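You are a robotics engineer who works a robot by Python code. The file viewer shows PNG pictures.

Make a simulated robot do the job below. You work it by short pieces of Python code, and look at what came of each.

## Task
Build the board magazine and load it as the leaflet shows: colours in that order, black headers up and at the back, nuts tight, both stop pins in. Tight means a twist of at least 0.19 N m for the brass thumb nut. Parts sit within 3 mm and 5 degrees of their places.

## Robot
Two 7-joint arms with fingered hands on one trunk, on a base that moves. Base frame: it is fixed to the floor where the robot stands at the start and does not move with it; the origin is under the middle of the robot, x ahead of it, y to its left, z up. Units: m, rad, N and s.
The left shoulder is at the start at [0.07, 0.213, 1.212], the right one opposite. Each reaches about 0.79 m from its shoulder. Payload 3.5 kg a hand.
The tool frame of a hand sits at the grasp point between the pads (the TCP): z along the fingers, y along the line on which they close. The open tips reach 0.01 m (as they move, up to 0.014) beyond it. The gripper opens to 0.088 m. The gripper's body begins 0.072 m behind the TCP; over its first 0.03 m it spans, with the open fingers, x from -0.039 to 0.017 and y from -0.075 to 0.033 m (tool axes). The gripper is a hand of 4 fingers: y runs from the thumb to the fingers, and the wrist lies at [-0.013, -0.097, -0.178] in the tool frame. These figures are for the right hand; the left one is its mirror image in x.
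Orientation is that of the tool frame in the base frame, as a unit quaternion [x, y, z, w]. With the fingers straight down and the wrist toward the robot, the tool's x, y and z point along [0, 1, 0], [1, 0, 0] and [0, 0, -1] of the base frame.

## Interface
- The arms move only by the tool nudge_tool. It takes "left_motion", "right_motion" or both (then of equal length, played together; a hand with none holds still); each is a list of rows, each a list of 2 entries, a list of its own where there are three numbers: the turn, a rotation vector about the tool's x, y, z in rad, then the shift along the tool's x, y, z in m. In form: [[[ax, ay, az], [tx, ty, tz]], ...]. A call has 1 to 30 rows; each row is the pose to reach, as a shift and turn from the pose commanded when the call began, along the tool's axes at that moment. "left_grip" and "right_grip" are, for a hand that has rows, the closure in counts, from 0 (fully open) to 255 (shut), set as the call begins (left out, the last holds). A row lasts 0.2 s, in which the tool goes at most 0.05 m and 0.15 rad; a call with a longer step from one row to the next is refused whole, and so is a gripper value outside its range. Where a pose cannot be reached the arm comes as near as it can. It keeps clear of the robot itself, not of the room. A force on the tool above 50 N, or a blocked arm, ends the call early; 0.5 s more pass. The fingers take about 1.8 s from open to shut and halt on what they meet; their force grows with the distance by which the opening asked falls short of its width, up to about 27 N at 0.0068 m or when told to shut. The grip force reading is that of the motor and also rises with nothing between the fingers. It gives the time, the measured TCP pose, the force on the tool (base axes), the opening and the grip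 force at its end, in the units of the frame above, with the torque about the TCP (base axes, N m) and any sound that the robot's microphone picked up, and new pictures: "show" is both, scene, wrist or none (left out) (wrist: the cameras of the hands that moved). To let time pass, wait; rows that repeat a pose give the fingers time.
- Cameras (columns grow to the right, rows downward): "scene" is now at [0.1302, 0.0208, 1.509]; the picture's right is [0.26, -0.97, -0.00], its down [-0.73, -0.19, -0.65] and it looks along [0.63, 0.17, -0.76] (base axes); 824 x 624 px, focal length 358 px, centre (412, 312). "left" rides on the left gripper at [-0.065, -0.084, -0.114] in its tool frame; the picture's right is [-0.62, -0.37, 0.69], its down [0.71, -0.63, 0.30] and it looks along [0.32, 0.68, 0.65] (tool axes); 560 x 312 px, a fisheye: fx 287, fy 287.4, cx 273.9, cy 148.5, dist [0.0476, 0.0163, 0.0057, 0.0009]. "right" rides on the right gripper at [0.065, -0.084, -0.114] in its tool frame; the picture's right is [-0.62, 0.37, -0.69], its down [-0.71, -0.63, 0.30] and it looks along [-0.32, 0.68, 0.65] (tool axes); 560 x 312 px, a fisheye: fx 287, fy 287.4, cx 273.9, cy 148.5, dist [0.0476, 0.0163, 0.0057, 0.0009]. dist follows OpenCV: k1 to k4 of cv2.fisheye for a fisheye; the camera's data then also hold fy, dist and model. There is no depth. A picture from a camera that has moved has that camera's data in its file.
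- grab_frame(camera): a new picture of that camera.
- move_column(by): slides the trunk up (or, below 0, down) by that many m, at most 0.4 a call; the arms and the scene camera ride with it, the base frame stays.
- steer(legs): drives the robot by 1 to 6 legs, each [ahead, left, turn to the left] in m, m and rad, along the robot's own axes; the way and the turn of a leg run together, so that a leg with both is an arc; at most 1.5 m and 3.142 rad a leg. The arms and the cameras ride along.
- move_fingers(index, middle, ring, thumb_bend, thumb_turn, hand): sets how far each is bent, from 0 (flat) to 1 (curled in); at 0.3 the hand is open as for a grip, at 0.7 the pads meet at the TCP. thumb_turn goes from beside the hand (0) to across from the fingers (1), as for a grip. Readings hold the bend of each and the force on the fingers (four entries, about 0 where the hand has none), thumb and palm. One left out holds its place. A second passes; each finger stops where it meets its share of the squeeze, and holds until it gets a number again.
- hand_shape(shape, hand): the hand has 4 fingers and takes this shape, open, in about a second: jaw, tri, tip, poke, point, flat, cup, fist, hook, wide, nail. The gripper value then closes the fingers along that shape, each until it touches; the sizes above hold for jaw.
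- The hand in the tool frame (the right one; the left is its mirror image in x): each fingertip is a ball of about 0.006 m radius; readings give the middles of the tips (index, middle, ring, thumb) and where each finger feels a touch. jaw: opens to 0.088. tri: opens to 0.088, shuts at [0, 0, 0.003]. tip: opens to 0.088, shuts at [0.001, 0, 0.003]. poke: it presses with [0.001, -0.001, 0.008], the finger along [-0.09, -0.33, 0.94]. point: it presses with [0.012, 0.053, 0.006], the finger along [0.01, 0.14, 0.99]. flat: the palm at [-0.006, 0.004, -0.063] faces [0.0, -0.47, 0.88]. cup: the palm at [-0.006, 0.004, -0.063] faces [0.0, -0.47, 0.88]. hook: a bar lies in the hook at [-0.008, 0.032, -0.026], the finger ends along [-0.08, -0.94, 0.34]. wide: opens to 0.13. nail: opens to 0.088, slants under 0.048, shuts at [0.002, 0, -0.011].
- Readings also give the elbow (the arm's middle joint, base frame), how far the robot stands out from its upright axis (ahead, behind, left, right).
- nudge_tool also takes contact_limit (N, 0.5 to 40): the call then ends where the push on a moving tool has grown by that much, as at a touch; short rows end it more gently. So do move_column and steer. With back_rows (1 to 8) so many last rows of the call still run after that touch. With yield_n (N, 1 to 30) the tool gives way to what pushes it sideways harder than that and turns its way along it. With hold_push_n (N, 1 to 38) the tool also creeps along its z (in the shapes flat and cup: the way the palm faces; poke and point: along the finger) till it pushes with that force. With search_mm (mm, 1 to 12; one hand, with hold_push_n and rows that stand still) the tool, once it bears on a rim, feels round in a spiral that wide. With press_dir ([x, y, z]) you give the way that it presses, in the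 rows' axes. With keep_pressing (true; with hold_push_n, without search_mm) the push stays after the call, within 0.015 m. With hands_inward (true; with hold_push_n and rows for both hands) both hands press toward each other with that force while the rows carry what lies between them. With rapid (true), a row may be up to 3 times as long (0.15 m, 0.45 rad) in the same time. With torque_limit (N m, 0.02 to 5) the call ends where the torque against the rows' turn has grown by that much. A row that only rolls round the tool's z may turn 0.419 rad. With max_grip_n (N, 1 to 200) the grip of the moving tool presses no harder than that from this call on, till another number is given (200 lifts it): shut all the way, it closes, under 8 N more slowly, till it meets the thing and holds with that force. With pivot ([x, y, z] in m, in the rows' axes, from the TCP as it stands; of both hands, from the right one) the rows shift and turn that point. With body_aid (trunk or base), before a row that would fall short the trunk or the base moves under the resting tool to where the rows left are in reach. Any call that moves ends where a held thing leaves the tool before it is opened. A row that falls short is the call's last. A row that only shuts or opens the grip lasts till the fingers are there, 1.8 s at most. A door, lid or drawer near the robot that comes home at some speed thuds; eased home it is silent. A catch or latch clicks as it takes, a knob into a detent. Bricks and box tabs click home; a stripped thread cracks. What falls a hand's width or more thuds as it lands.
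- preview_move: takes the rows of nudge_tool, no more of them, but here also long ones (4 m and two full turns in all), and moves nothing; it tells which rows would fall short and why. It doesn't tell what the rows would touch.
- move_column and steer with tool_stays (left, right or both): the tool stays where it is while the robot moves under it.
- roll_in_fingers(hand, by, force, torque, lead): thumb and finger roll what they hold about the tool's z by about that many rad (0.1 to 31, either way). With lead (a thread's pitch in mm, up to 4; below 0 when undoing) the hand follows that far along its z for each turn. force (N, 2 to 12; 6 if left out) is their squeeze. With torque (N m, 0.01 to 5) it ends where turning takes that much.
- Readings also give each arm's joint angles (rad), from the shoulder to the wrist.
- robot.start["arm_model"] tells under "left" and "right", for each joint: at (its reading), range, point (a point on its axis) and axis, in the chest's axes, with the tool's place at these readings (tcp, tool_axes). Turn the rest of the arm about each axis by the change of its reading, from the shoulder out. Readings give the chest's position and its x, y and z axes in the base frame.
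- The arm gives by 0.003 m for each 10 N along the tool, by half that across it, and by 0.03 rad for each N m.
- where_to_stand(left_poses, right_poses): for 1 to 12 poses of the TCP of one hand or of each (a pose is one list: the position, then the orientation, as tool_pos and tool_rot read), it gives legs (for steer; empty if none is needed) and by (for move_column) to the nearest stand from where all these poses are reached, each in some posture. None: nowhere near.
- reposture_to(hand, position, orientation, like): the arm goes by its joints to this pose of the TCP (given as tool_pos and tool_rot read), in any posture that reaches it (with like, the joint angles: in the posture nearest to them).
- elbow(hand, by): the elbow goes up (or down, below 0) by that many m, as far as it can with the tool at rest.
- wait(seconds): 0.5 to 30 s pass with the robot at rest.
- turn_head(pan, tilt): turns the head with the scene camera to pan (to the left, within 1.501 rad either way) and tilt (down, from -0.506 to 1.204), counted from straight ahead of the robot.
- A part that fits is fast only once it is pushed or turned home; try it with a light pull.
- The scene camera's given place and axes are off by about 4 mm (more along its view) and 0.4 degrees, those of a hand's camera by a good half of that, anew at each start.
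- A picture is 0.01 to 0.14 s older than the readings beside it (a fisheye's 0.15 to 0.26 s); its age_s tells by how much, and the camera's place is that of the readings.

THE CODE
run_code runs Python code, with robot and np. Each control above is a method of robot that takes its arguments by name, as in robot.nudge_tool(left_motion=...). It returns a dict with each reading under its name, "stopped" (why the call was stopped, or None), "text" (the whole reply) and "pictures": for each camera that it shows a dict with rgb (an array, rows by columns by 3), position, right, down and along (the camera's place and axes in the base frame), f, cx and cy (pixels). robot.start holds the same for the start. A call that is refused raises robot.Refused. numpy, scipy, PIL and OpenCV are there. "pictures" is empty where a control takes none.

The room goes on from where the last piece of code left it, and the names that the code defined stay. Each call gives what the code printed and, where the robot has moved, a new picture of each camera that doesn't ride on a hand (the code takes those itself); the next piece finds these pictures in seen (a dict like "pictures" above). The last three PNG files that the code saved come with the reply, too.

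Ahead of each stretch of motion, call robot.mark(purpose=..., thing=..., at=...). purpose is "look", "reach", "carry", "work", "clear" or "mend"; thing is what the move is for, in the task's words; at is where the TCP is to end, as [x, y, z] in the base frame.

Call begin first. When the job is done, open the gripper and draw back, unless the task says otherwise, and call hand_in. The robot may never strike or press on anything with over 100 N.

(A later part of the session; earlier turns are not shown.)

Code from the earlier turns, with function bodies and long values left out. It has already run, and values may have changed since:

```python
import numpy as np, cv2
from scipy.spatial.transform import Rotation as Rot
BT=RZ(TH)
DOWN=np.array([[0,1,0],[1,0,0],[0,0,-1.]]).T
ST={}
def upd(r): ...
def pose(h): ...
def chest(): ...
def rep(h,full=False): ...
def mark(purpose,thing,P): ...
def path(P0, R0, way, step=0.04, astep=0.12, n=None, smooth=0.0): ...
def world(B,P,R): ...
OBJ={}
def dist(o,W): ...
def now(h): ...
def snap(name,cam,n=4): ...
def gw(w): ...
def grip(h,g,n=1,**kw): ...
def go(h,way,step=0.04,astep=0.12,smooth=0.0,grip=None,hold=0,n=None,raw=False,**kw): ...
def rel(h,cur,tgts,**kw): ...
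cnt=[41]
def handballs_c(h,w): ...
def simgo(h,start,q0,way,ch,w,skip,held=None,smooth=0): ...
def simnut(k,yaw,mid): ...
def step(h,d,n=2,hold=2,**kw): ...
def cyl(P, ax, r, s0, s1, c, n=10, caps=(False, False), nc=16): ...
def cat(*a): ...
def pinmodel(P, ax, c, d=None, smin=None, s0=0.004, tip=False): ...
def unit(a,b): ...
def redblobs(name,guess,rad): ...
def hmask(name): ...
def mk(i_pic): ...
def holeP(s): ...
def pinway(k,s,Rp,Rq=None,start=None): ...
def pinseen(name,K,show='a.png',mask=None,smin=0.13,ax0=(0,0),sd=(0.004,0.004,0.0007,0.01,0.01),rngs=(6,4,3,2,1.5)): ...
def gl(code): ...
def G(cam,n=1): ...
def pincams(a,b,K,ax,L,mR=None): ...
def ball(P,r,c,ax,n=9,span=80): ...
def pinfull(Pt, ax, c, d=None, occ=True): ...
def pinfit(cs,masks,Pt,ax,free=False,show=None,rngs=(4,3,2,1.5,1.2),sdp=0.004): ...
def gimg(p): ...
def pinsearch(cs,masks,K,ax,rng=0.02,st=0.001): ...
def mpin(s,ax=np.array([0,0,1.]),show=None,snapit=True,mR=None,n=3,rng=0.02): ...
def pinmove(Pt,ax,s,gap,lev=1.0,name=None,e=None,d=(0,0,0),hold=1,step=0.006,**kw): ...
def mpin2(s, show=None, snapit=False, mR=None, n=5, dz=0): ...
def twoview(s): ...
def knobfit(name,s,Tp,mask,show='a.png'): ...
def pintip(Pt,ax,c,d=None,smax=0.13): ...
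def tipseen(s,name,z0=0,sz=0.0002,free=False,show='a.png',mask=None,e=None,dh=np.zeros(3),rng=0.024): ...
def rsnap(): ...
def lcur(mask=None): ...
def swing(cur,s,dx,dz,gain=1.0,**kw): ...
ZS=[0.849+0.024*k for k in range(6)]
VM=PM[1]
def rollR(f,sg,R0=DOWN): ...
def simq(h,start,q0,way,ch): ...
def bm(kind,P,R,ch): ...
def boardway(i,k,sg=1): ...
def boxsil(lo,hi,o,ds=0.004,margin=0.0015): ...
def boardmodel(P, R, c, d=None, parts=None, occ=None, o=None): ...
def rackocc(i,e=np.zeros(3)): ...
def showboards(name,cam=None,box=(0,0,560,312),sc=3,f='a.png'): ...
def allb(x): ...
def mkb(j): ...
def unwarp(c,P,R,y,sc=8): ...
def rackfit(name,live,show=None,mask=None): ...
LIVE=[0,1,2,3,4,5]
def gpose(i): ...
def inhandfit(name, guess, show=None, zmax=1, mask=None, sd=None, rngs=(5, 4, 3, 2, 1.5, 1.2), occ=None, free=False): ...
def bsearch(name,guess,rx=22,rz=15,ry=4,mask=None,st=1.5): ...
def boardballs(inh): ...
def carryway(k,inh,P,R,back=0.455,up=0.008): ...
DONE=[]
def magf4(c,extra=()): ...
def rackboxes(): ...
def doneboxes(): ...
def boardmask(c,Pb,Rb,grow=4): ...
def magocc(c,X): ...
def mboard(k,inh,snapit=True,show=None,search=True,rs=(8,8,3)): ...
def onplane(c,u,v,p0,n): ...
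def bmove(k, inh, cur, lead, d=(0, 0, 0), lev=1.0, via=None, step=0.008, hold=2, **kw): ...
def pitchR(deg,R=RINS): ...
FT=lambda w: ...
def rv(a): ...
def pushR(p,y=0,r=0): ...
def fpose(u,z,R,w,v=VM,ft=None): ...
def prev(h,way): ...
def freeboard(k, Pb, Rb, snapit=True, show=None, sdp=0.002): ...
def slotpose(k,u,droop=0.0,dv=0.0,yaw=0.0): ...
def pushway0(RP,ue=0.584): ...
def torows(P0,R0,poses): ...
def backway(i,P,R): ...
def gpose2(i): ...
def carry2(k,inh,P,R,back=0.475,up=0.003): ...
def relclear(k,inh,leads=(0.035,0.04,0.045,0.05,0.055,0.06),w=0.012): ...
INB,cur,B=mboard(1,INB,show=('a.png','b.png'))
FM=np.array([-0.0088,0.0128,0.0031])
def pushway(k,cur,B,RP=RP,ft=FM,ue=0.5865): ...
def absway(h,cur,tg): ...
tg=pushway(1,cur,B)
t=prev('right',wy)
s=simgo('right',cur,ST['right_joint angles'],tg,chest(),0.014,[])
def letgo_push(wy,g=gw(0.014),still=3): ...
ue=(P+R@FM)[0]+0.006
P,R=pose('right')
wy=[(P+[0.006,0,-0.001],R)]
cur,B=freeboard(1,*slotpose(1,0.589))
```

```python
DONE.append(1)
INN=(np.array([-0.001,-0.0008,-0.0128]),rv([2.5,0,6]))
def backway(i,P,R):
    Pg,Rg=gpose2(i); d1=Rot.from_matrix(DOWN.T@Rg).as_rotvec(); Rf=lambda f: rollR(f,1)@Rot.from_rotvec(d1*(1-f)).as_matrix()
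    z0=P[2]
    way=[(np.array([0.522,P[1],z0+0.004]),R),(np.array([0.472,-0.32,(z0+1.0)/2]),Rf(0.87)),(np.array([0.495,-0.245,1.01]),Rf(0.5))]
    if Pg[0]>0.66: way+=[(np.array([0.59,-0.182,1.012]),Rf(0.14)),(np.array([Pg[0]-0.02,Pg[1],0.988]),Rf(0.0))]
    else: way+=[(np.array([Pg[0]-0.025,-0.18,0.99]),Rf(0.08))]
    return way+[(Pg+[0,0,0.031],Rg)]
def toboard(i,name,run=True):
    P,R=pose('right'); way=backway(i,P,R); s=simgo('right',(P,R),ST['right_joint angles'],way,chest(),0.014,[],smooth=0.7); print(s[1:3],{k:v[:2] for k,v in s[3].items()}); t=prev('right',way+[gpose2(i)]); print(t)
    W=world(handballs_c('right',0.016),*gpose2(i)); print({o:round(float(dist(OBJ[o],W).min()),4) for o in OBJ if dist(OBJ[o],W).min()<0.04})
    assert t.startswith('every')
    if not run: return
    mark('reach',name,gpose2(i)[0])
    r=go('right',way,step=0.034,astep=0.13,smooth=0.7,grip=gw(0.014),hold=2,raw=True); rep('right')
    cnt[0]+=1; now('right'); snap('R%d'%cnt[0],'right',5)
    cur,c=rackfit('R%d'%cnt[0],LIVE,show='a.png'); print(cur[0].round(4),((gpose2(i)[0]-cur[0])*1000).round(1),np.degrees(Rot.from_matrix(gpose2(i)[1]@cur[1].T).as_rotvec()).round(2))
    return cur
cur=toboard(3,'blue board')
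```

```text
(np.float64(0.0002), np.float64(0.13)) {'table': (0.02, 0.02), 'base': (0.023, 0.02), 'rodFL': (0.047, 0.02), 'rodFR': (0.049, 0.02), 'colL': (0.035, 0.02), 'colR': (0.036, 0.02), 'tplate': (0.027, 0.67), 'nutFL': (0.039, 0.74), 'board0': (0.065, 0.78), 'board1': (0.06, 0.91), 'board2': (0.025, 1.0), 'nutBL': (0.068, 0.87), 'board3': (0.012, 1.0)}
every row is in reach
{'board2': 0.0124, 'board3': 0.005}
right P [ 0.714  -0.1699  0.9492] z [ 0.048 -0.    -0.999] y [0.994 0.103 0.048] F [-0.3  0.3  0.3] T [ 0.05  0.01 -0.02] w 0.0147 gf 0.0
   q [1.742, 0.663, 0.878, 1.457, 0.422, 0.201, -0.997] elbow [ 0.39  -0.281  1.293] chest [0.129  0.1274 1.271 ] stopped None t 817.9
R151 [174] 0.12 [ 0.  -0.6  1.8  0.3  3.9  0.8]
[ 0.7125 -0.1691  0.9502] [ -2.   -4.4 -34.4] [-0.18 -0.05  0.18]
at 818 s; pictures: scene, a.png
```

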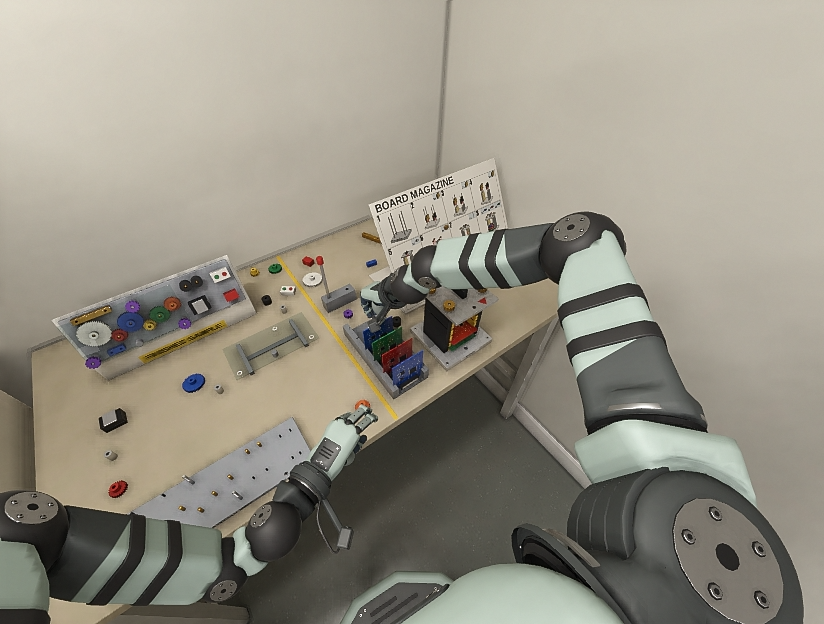

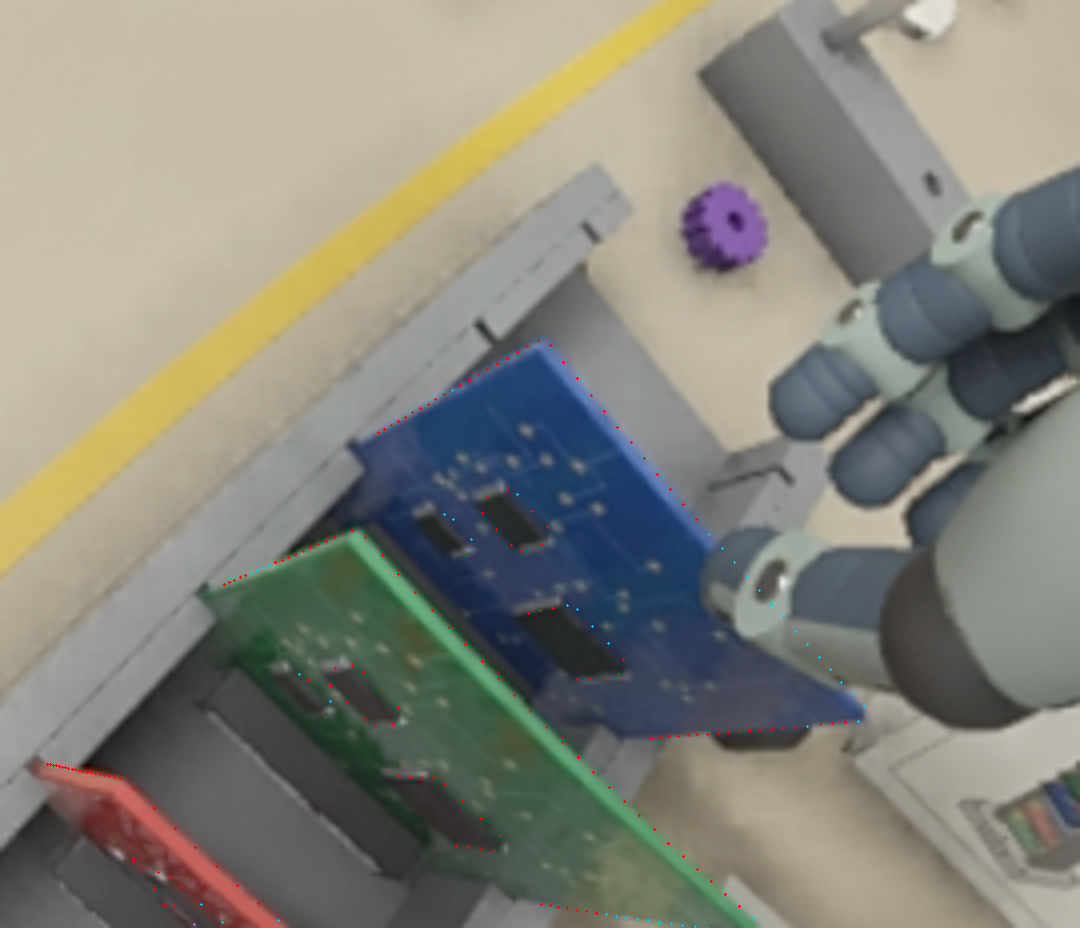

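```python
def pickboard(i,k,name,cur):
    tg=gpose2(i)
    r=rel('right',cur,[(tg[0]+[0,0,0.02],tg[1]),tg],step=0.005,astep=0.04,raw=True,contact_limit=3); rep('right')
    if r['stopped']: return
    r=grip('right',255,1,max_grip_n=20); rep('right'); print(ST['right_finger forces'],ST['right_fingertips'])
    F=BT.T@np.array(ST['right_wrist_force']); du=float(np.clip(F[0]*0.00025,-0.0015,0.0015))
    mark('carry',name,np.array([0.56,VM,ZS[k]]))
    P,R=pose('right'); Rz=rv([0,0,1.0])@R
    r=go('right',[(P+[du,0,0.008],Rz),(P+[du,0,0.052],Rz)],step=0.006,raw=True,contact_limit=9,hold=1); rep('right')
    if r['stopped']: return
    LIVE.remove(i); OBJ.pop('board%d'%i)
    cnt[0]+=1; now('right'); nm='R%d'%cnt[0]; snap(nm,'right',5)
    return inhandfit(nm,bsearch(nm,(INN[0],rv([4,0,9]))),show='a.png')
def carrycheck(k,inh):
    P,R=pose('right'); sag=(inh[0],rv([3,0,0]).T@inh[1] if False else inh[1]); way=carry2(k,inh,P,R)
    s=simgo('right',(P,R),ST['right_joint angles'],way,chest(),0.0,[],held=boardballs(inh),smooth=0.7); print(s[:3],{k:v[:2] for k,v in s[3].items()}); t=prev('right',way); print(t); return way,s,t
INB=pickboard(3,2,'blue board',cur)
if INB is not None: way,s,t=carrycheck(2,INB)
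```

```text
right P [ 0.7094 -0.1745  0.9139] z [ 0.048 -0.    -0.999] y [0.994 0.101 0.048] F [-1.5  0.2 -0.1] T [ 0.02 -0.01  0.02] w 0.0147 gf 0.0
   q [1.663, 0.651, 0.85, 1.408, 0.337, 0.211, -1.025] elbow [ 0.397 -0.279  1.272] chest [0.1287 0.1275 1.271 ] stopped None t 819.9
right P [ 0.7106 -0.1757  0.9127] z [ 0.052 -0.002 -0.999] y [0.993 0.103 0.052] F [2.1 0.3 1. ] T [-0.01 -0.02  0.07] w 0.0001 gf 18.6
   q [1.665, 0.651, 0.85, 1.408, 0.335, 0.211, -1.025] elbow [ 0.397 -0.279  1.272] chest [0.1291 0.1275 1.271 ] stopped None t 821.0
[1.4, 1.7, 1.4, 0.1, 2.1, 0.0] [[0.0046, 0.0068, 0.0037], [-0.0092, 0.0054, 0.004], [-0.023, 0.0044, 0.0009], [0.0002, -0.0056, 0.0027]]
right P [ 0.7119 -0.176   0.9662] z [ 0.047  0.002 -0.999] y [0.991 0.124 0.047] F [ 0.4  0.3 -0.2] T [-0.02  0.02  0.02] w 0.0001 gf 19.9
   q [1.799, 0.681, 0.852, 1.473, 0.426, 0.154, -1.004] elbow [ 0.386 -0.287  1.309] chest [0.1286 0.1275 1.271 ] stopped None t 823.4
coarse (np.float64(2.0), np.float64(0.0), np.float64(1.5))
R152 [137] 0.18 in tool [ -0.8  -0.  -11. ] [ 6.18 -0.11 11.18] sd [0.1 0.2 0.3 2.4 1.4 3.7]
(array([2.4639, 2.2924, 0.2844, 1.9665, 0.3388, 0.4412, 0.7427]), np.float64(0.0002), np.float64(0.2)) {'rack': (0.047, 0.02), 'board1': (0.025, 0.16), 'board2': (0.023, 0.11), 'tplate': (0.017, 0.78), 'nutBL': (0.068, 0.11), 'board0': (0.026, 0.22), 'nutFL': (0.049, 0.78), 'rodFL': (0.033, 1.0), 'colL': (0.024, 1.0), 'colR': (0.024, 1.0), 'rodFR': (0.033, 1.0), 'base': (0.06, 1.0)}
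every row is in reach
at 823 s; pictures: scene, a.png
```

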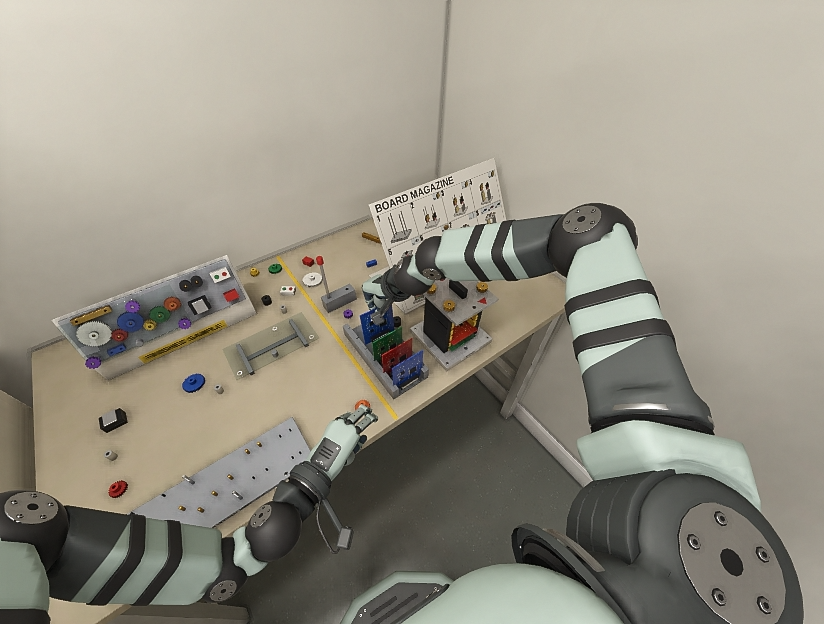

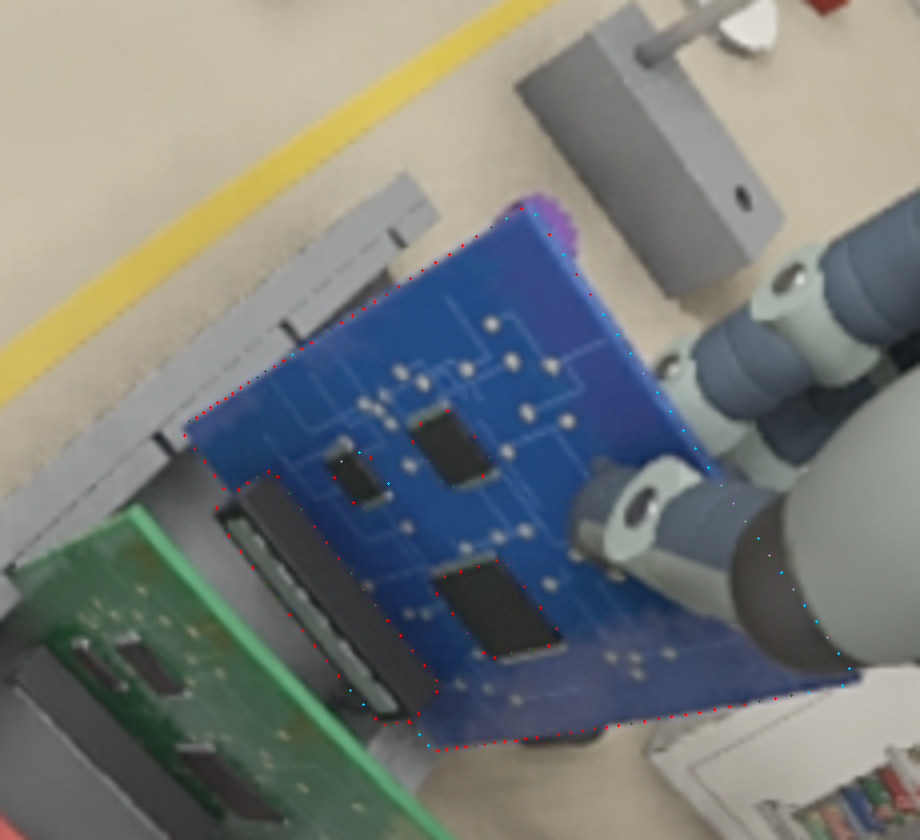

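```python
def sagged(inh,deg=4):
    Q=inh[1]@rv([-deg,0,0]); piv=inh[0]+inh[1]@[0,0,0.014]; return piv-Q@[0,0,0.014],Q
def carryto(k,inh,back=0.477):
    P,R=pose('right'); ih=sagged(inh); way=carry2(k,ih,P,R,back=back,up=0.001)
    s=simgo('right',(P,R),ST['right_joint angles'],way,chest(),0.0,[],held=np.vstack([boardballs(inh),boardballs(sagged(inh,9))]),smooth=0.7); print(s[:3],{o:v[:2] for o,v in s[3].items()}); t=prev('right',way); print(t)
    assert t.startswith('every') and min(v[0] for v in s[3].values())>0.013
    r=go('right',way,step=0.028,astep=0.115,smooth=0.7,hold=2,raw=True); rep('right')
    return mboard(k,ih,show=('a.png','b.png'),rs=(11,8,3))
INB,cur,B=carryto(2,INB)
```

```text
(array([2.4816, 2.3724, 0.2805, 1.9333, 0.2854, 0.3752, 0.6406]), np.float64(0.0002), np.float64(0.19)) {'rack': (0.047, 0.02), 'board1': (0.025, 0.16), 'board2': (0.023, 0.11), 'tplate': (0.018, 0.78), 'nutBL': (0.067, 0.11), 'board0': (0.024, 0.24), 'nutFL': (0.049, 0.76), 'rodFL': (0.031, 1.0), 'colL': (0.023, 1.0), 'colR': (0.023, 1.0), 'rodFR': (0.031, 1.0), 'base': (0.051, 1.0), 'table': (0.066, 1.0)}
every row is in reach
right P [ 0.4831 -0.3484  0.8965] z [ 0.999 -0.007 -0.032] y [-0.033 -0.197 -0.98 ] F [-0.6  0.1 -0.5] T [0.   0.03 0.02] w 0.0001 gf 19.8
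   q [2.436, 2.307, 0.251, 1.929, 0.213, 0.342, 0.675] elbow [ 0.037 -0.298  1.105] chest [0.1265 0.1293 1.2704] stopped None t 830.8
coarse (np.float64(2.5), np.float64(1.0), np.float64(1.0))
R153 [137] 0.19 in tool [ -1.1  -0.7 -12.4] [ 5.41  0.6  11.51] sd [0.1 0.2 0.3 1.9 1.2 3.5]
L153 n [318] med 0.28 [ 1.4 -3.3  3.7  7.6 12.4  2.7]
R153 n [191] med 0.264 [ 3.9 -1.  -0.  -3.4  3.4 -2.5]
n [325, 197, 136, 137] med 0.24 shift [-1.7  0.   0.6] | lead L [-27.   34.1   6.3] R [-28.3 -45.9   6.3] mid [-27.64  -5.86   6.3 ] roll,pitch dn,yaw [-0.09 -3.19 -0.94] in tool [ 5.2  0.6 11.3]
at 831 s; pictures: scene, a.png, b.png
```

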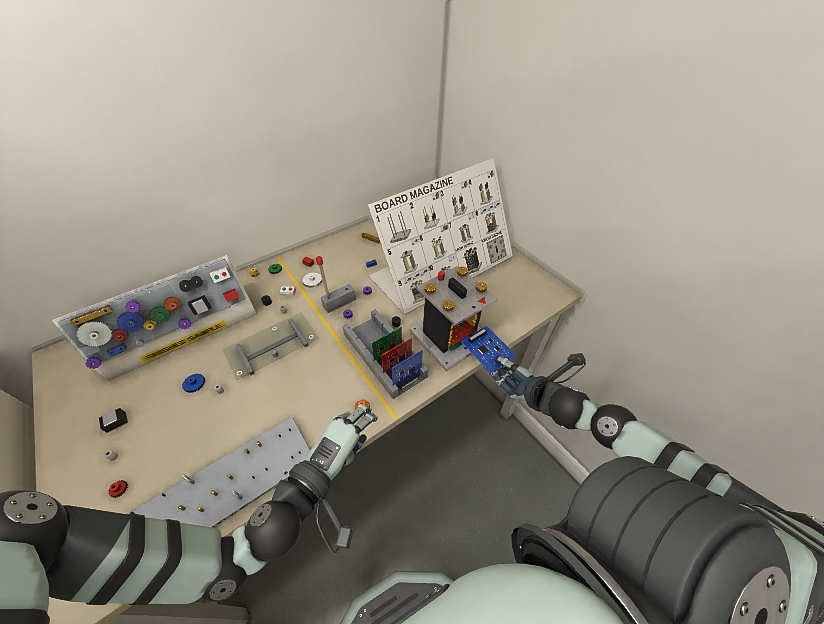

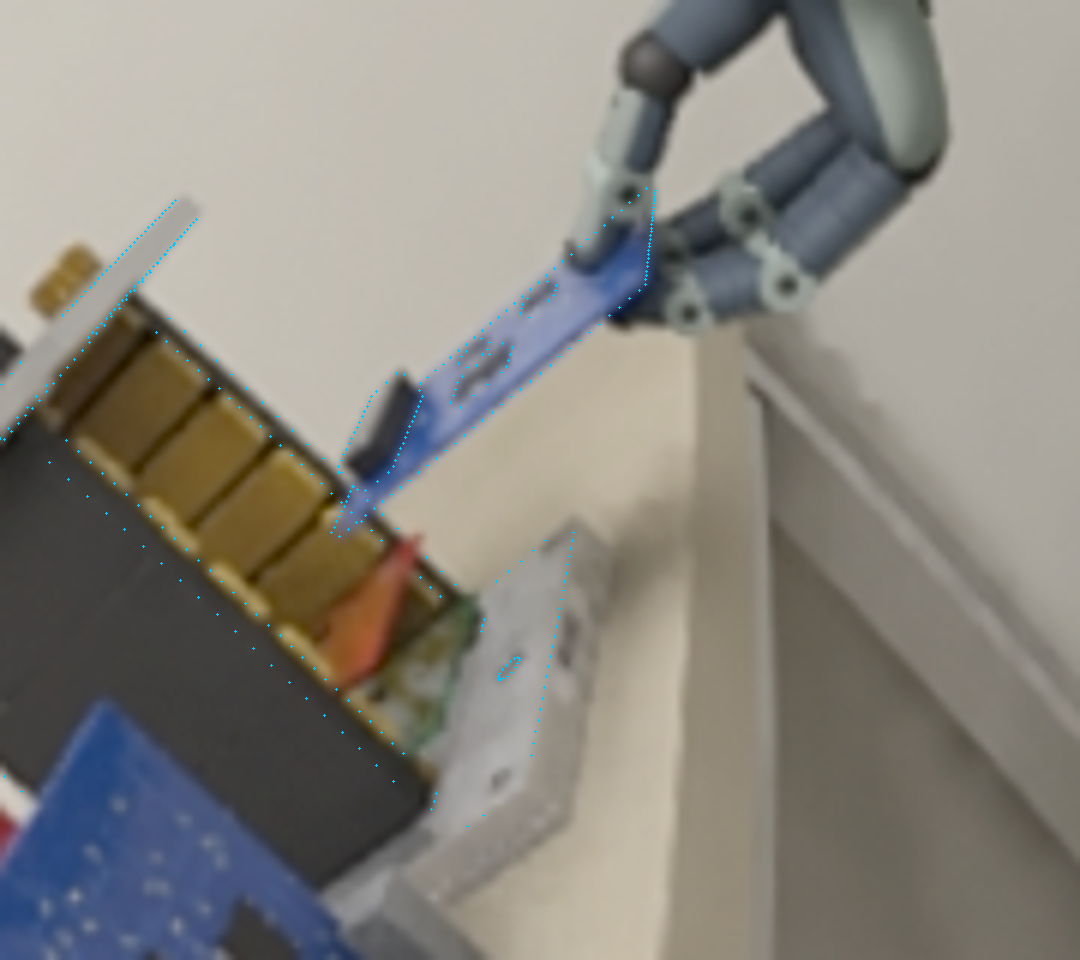

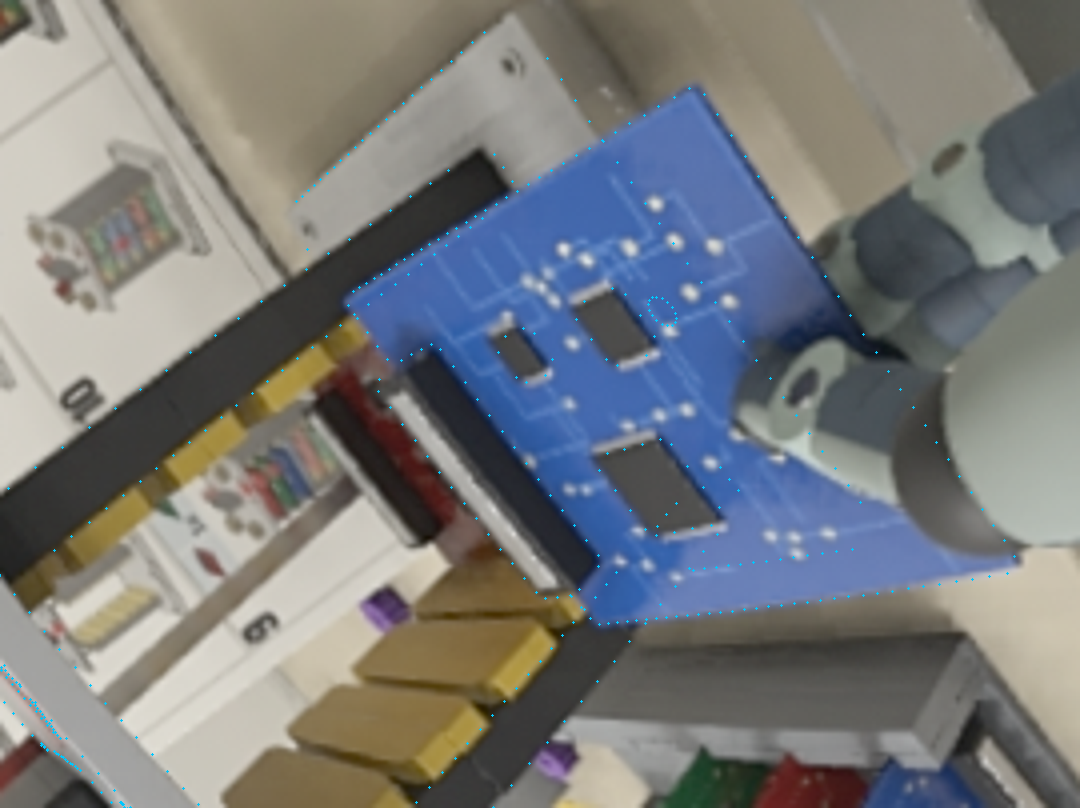

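```python
r=bmove(2,INB,cur,-0.007,via=-0.016,step=0.008)
INB,cur,B=mboard(2,INB,show=('a.png','b.png'))
relclear(2,INB,leads=(0.045,0.055,0.06,0.065),w=0.014)
```

```text
hand shift [20.4  4.4 -1.5]
right P [ 0.5054 -0.3418  0.8965] z [ 0.996  0.006 -0.086] y [-0.083 -0.197 -0.977] F [-0.2  0.7 -0.7] T [-0.02  0.04 -0.02] w 0.0001 gf 20.2
   q [2.543, 2.253, 0.19, 1.916, 0.293, 0.421, 0.74] elbow [ 0.057 -0.311  1.105] chest [0.127  0.1291 1.2704] stopped None t 832.2
coarse (np.float64(-0.5), np.float64(-1.0), np.float64(-0.5))
R154 [141] 0.16 in tool [ -0.8  -1.3 -11.9] [ 4.76  0.29 11.32] sd [0.1 0.2 0.2 1.5 1.4 2.8]
L154 n [308] med 0.279 [ 0.5 -3.1  3.4  6.1 10.5  2.6]
R154 n [176] med 0.254 [ 3.8 -1.5  0.1 -5.2 -1.5 -0.9]
n [315, 188, 134, 142] med 0.25 shift [-2.3  0.2  0.6] | lead L [-6.5 41.8  0.5] R [ -6.2 -38.2   0.8] mid [-6.32  1.8   0.62] roll,pitch dn,yaw [-0.21  0.27  0.22] in tool [ 4.7  0.3 11.2]
0.045 [ 0.5576 -0.3458  0.8947] {'table': 0.0274, 'base': 0.0308, 'tplate': 0.064, 'colL': 0.0377, 'colR': 0.0424} every row is in reach
0.055 [ 0.5676 -0.3458  0.8947] {'table': 0.0263, 'base': 0.0257, 'tplate': 0.0598, 'colL': 0.0286, 'colR': 0.0344} every row is in reach
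0.06 [ 0.5726 -0.3458  0.8947] {'table': 0.0263, 'base': 0.0229, 'tplate': 0.0567, 'colL': 0.0242, 'colR': 0.0307} every row is in reach
0.065 [ 0.5776 -0.3458  0.8947] {'table': 0.0263, 'base': 0.0204, 'tplate': 0.0539, 'colL': 0.02, 'colR': 0.0274} every row is in reach
at 832 s; pictures: scene, a.png, b.png
```

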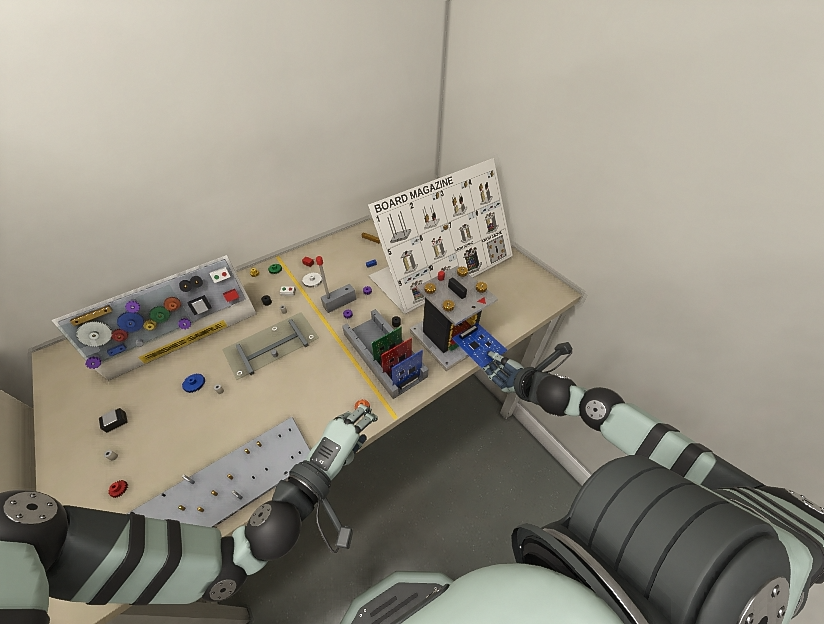

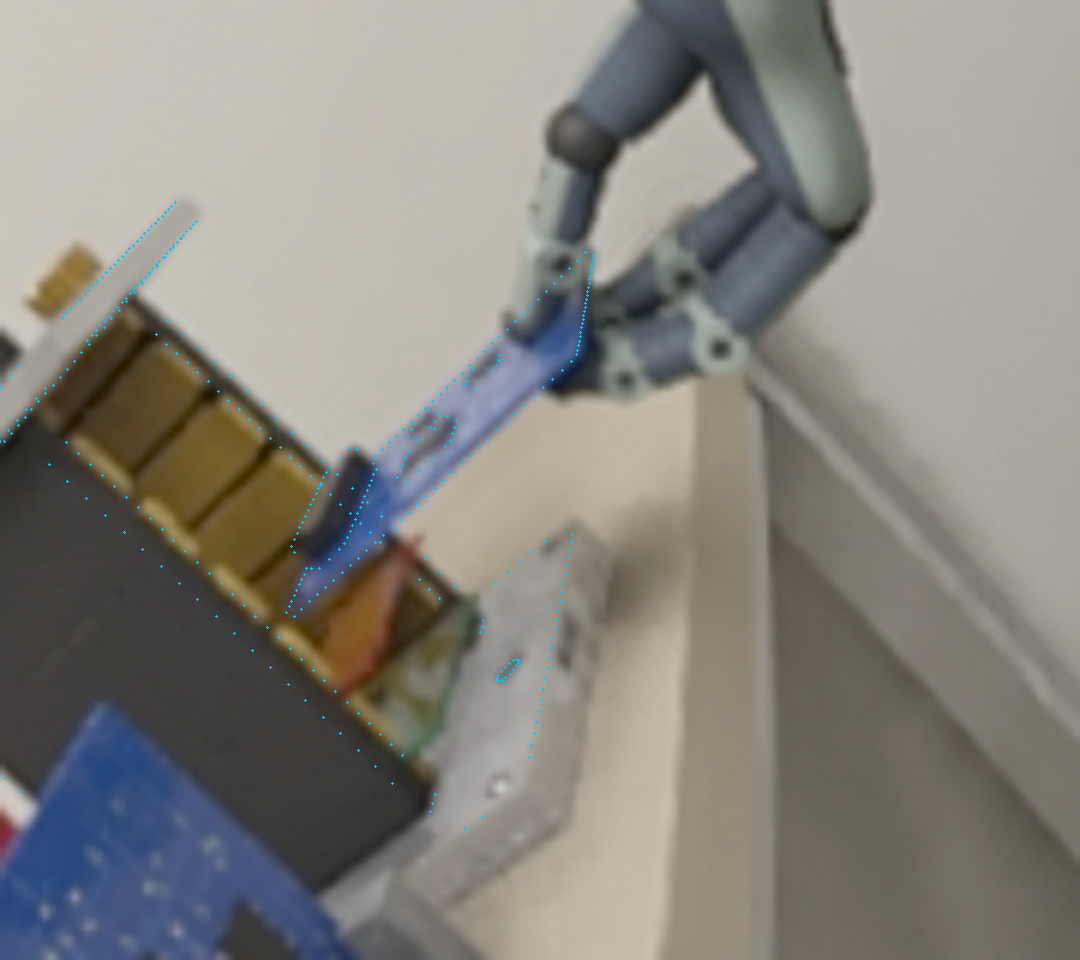

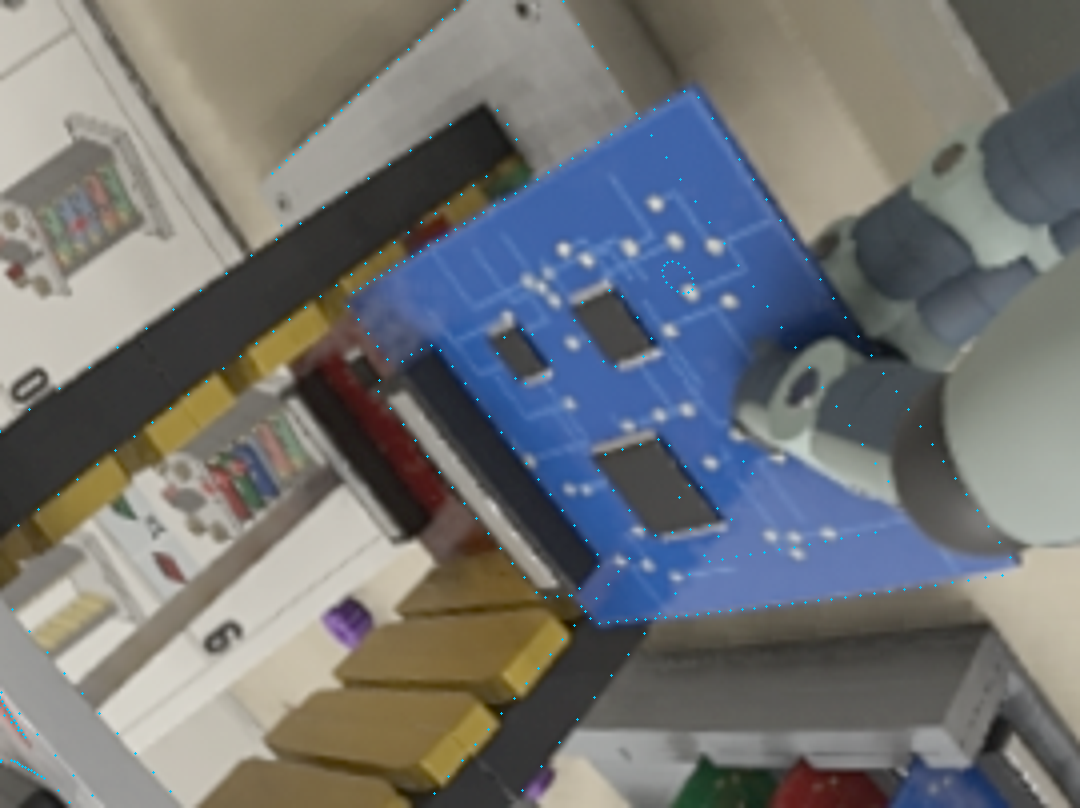

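```python
r=bmove(2,INB,cur,0.055,via=-0.003,step=0.0045,contact_limit=3)
INB,cur,B=mboard(2,INB,show=('a.png','b.png')); print(cur[0])
def pushcheck(k,cur,B,RP=RP,ft=FM,ue=0.589,w=0.014):
    tg=pushway(k,cur,B,RP,ft,ue); tg=[(t[0]-[0,0,0.001],t[1]) for t in tg]; wy=absway('right',cur,tg); t=prev('right',wy); print(t)
    s=simgo('right',cur,ST['right_joint angles'],tg,chest(),w,[]); print(s[:3],{o:v[:2] for o,v in s[3].items()}); return tg,wy,t
tg,wy,t=pushcheck(2,cur,B)
```

```text
hand shift [61.3 -1.4 -1. ]
STOPPED stopped in row 15 (right hand): the force on the tool changed by as much as was asked; the commanded pose now lies on the row's line, as far along as the tool got
right P [ 0.5657 -0.3445  0.895 ] z [ 0.996  0.005 -0.085] y [-0.082 -0.198 -0.977] F [0.  1.2 0.7] T [ 0.01 -0.01  0.  ] w 0.0001 gf 19.8
   q [2.861, 2.258, 0.01, 1.761, 0.367, 0.464, 0.75] elbow [ 0.114 -0.315  1.082] chest [0.1259 0.1301 1.2701] stopped stopped in row 15 (right hand): the force on the tool changed by as much as was asked; the commanded pose now lies on the row's line, as far along as the tool got t 835.7
coarse (np.float64(1.0), np.float64(-1.0), np.float64(1.0))
R155 [103] 0.18 in tool [ -0.5  -1.4 -12.4] [ 6.03 -0.14 11.54] sd [0.1 0.3 0.3 2.1 2.8 4.7]
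L155 n [289] med 0.316 [ 1.2 -2.8  3.8  7.5 11.1  2.2]
R155 n [137] med 0.217 [ 2.3 -1.1  1.1 -3.9  1.4 -2.4]
n [304, 137, 54, 102] med 0.26 shift [-0.1  0.1 -0.2] | lead L [53.7 39.3  0.7] R [ 54.8 -40.7   0.5] mid [54.25 -0.68  0.59] roll,pitch dn,yaw [ 0.11 -1.    0.75] in tool [ 6.1 -0.1 11.5]
[ 0.5669 -0.3476  0.8936]
every row is in reach
(array([2.9171, 2.2618, 0.0197, 1.7041, 0.3903, 0.3507, 0.9468]), np.float64(0.0048), np.float64(0.05)) {'table': (0.027, 0.17), 'base': (0.028, 1.0), 'rodFL': (0.03, 1.0), 'rodFR': (0.032, 1.0), 'colL': (0.017, 1.0), 'colR': (0.018, 1.0), 'tplate': (0.042, 1.0), 'thandle': (0.066, 1.0), 'nutFR': (0.068, 1.0)}
at 836 s; pictures: scene, a.png, b.png
```

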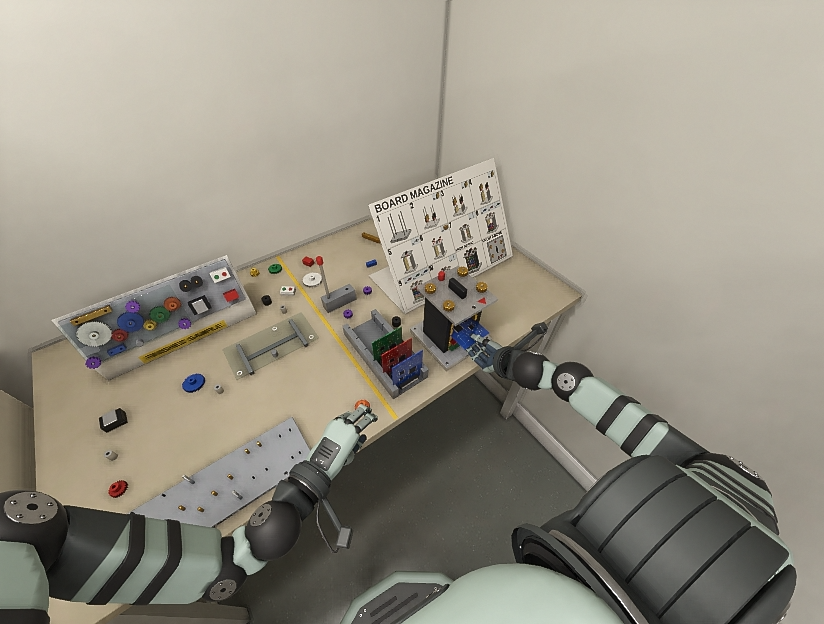

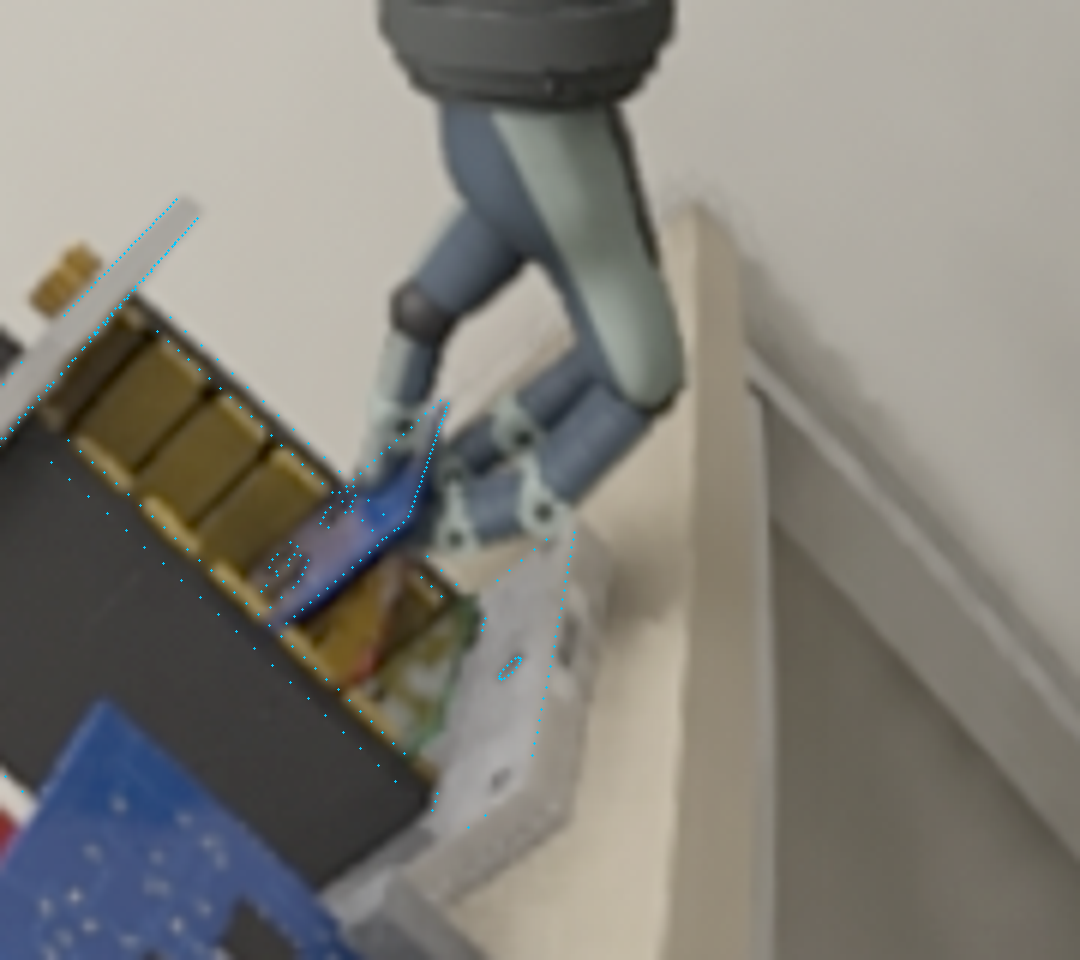

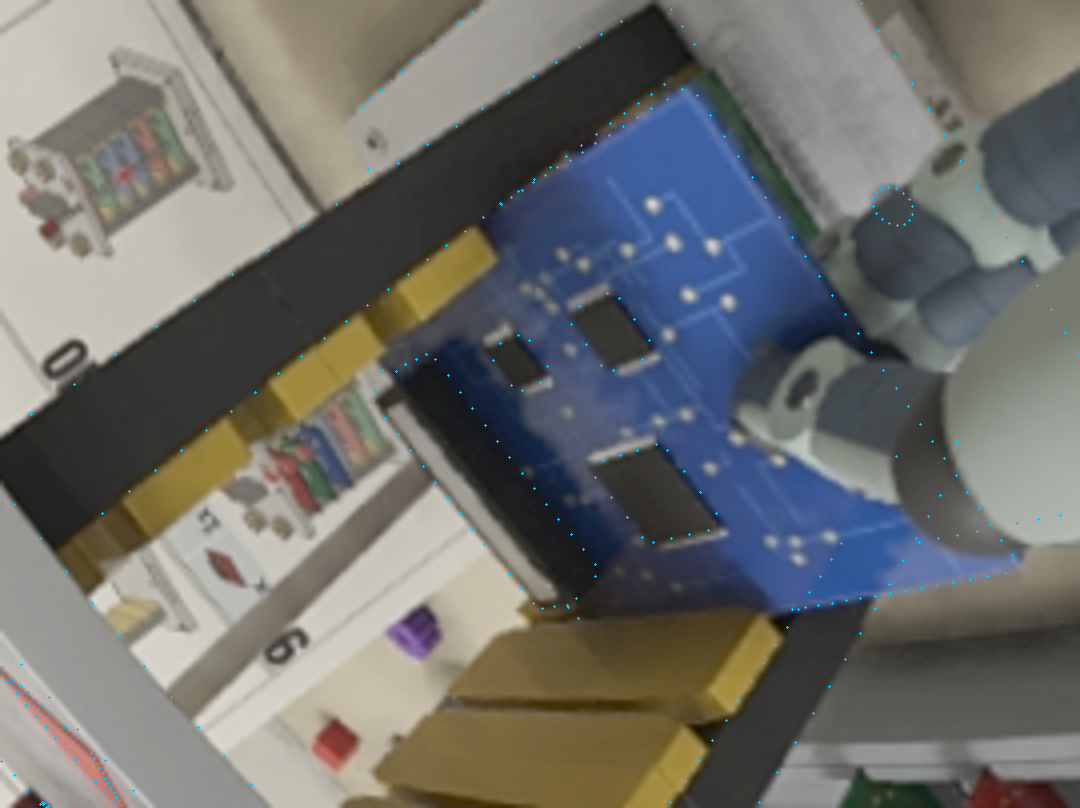

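```python
def pushhome(k,name,tg,wy,g=gw(0.014),ft=None):
    mark('work',name,tg[-1][0]); r=letgo_push(wy,g)
    P,R=pose('right'); ue=(P+R@(FM if ft is None else ft))[0]+0.006; print(ue)
    cur,B=freeboard(k,*slotpose(k,min(ue,0.589)))
    cur,B=freeboard(k,*B,snapit=False,show=('a.png','b.png'))
    print([(cur[0]+cur[1]@np.array(t)).round(4) for t in ST['right_fingertips']]); return cur,B
cur,B=pushhome(2,'blue board',tg,wy)
```

```text
21
right P [ 0.5804 -0.3505  0.9065] z [ 0.998 -0.066  0.003] y [ 0.003  0.    -1.   ] F [-1.5 -0.2 -0.1] T [-0.04  0.03  0.  ] w 0.0147 gf 0.0
   q [2.896, 2.286, 0.045, 1.719, 0.396, 0.356, 0.923] elbow [ 0.119 -0.31   1.079] chest [0.1255 0.1301 1.2701] stopped stopped in row 22 (right hand): the force on the tool changed by as much as was asked; the commanded pose now lies on the row's line, as far along as the tool got t 841.7
[0.0, 1.2, 0.0, 0.0, 0.0, 0.1]
0.5901021061305844
L156 n [293] med 0.292 [ 0.8 -3.3  3.9  7.8 11.9  2.5]
R156 n [184] med 0.292 [ 4.7 -1.9 -0.1 -5.7 10.1 -0.3]
n [299, 199, 21, 67] med 0.24 trailing edge [ 0.5886 -0.3442  0.8972] dv,dz [0.6 0.2] roll,pitch dn,yaw [-0.48  1.15 -1.76] hand [ 0.5815 -0.3522  0.906 ]
L156 n [293] med 0.292 [ 0.8 -3.3  3.9  7.8 11.9  2.5]
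R156 n [183] med 0.292 [ 4.7 -1.9 -0.1 -5.7 10.1 -0.4]
n [300, 198, 23, 67] med 0.25 trailing edge [ 0.5879 -0.3444  0.8976] dv,dz [0.4 0.6] roll,pitch dn,yaw [-0.78  1.3  -1.93] hand [ 0.5816 -0.3522  0.906 ]
[array([ 0.5848, -0.357 ,  0.8936]), array([ 0.5852, -0.3433,  0.8928]), array([ 0.5827, -0.3295,  0.8936]), array([ 0.5841, -0.3521,  0.9197])]
at 842 s; pictures: scene, a.png, b.png
```

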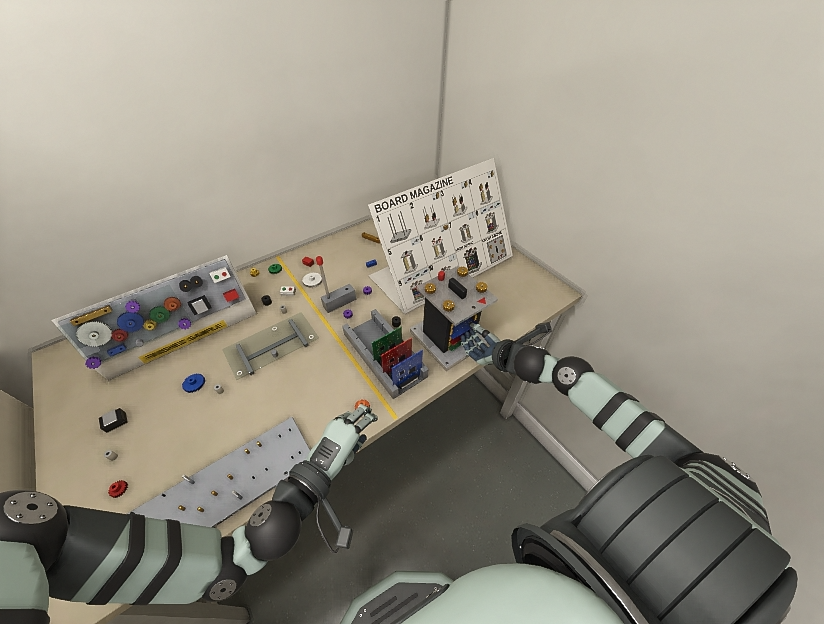

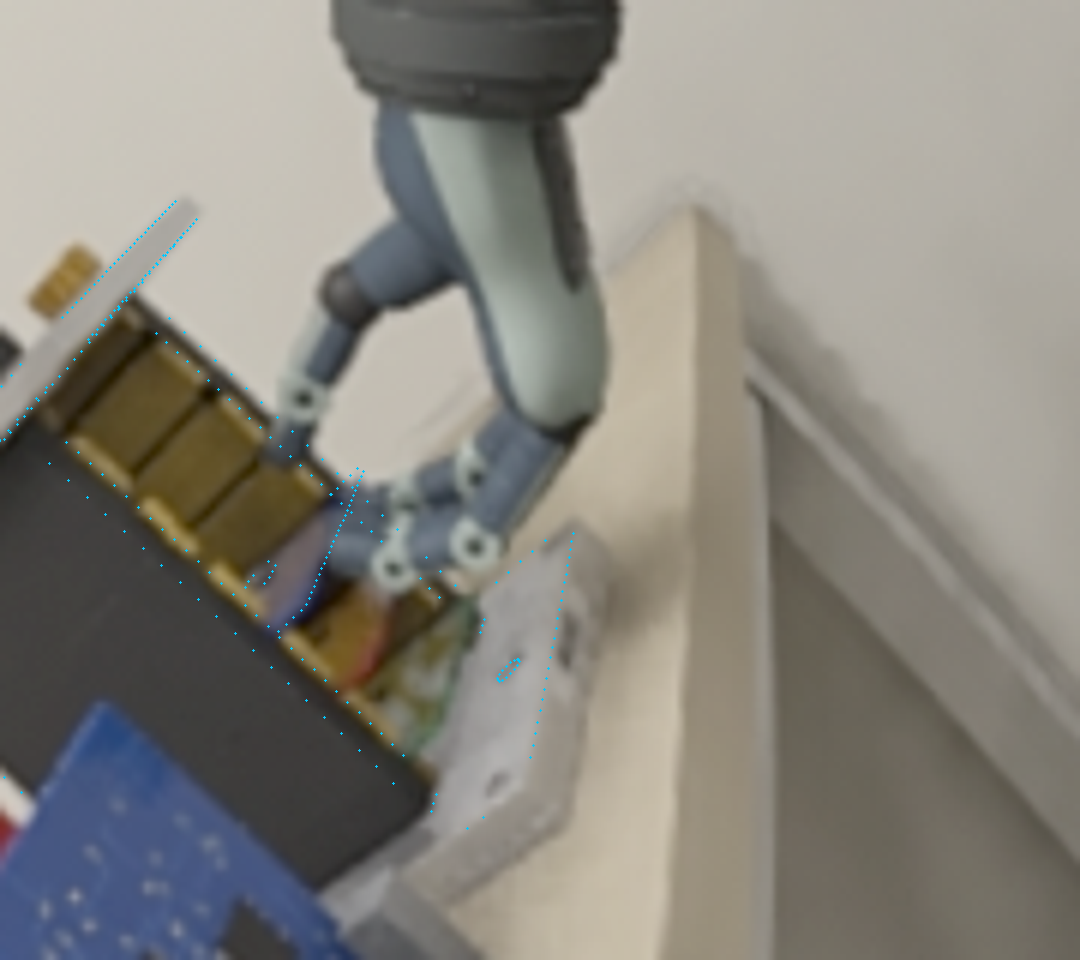

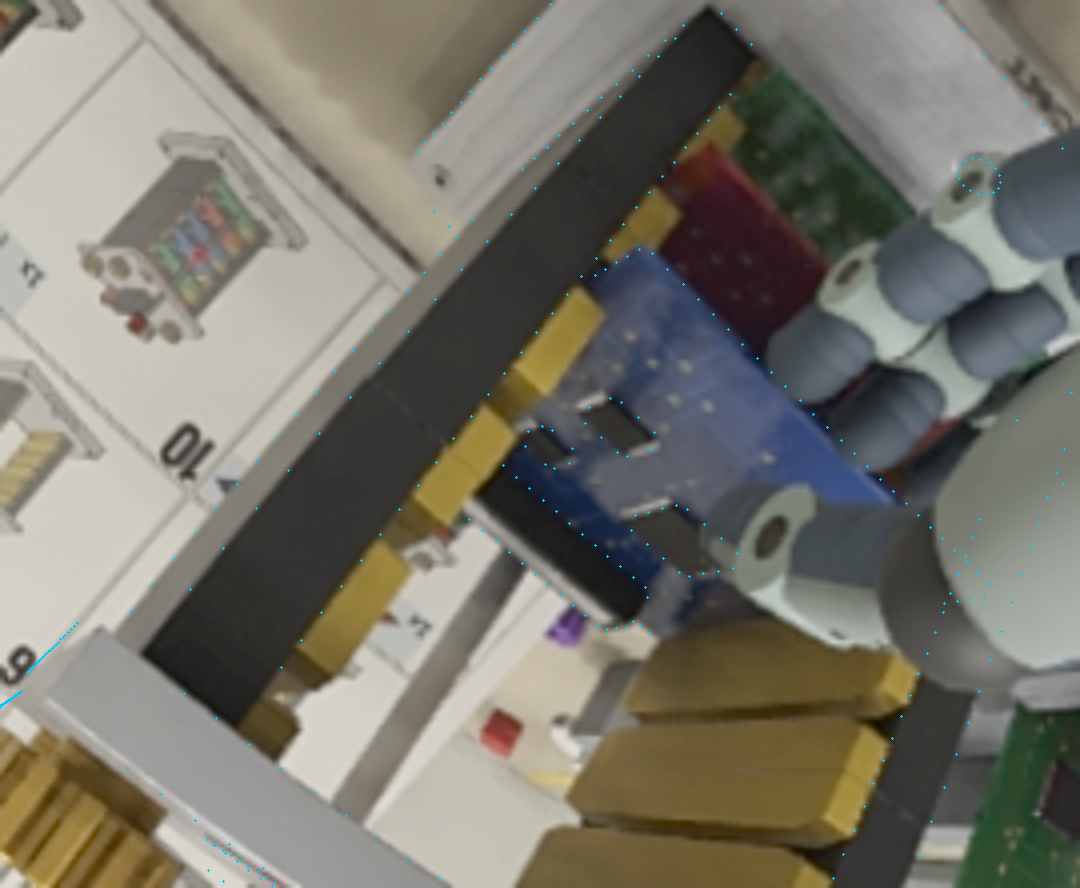

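```python
DONE.append(2)
cur=toboard(0,'blue board')
```

```text
(np.float64(0.0003), np.float64(0.17)) {'table': (0.041, 0.02), 'base': (0.041, 0.02), 'rodFL': (0.047, 0.02), 'rodFR': (0.053, 0.02), 'colL': (0.035, 0.02), 'colR': (0.04, 0.02), 'tplate': (0.028, 0.75), 'nutFL': (0.046, 0.82), 'board0': (0.012, 1.0), 'board1': (0.021, 1.0), 'board2': (0.054, 1.0)}
every row is in reach
{'board0': 0.005, 'board1': 0.0035, 'board2': 0.0371}
right P [ 0.5948 -0.1715  0.9463] z [ 0.046  0.    -0.999] y [0.993 0.108 0.045] F [ 0.  -0.5  0.2] T [-0.   -0.01 -0.02] w 0.0146 gf 0.0
   q [1.904, 0.935, 0.7, 1.976, 0.374, 0.468, -1.018] elbow [ 0.325 -0.335  1.314] chest [0.1288 0.1288 1.2725] stopped None t 848.0
R157 [144] 0.19 [-0.6 -1.5  3.5  9.4 11.7  2.2]
[ 0.5944 -0.1713  0.9501] [ -3.7  -2.6 -34.3] [-0.48 -0.91 -0.02]
at 848 s; pictures: scene, a.png
```

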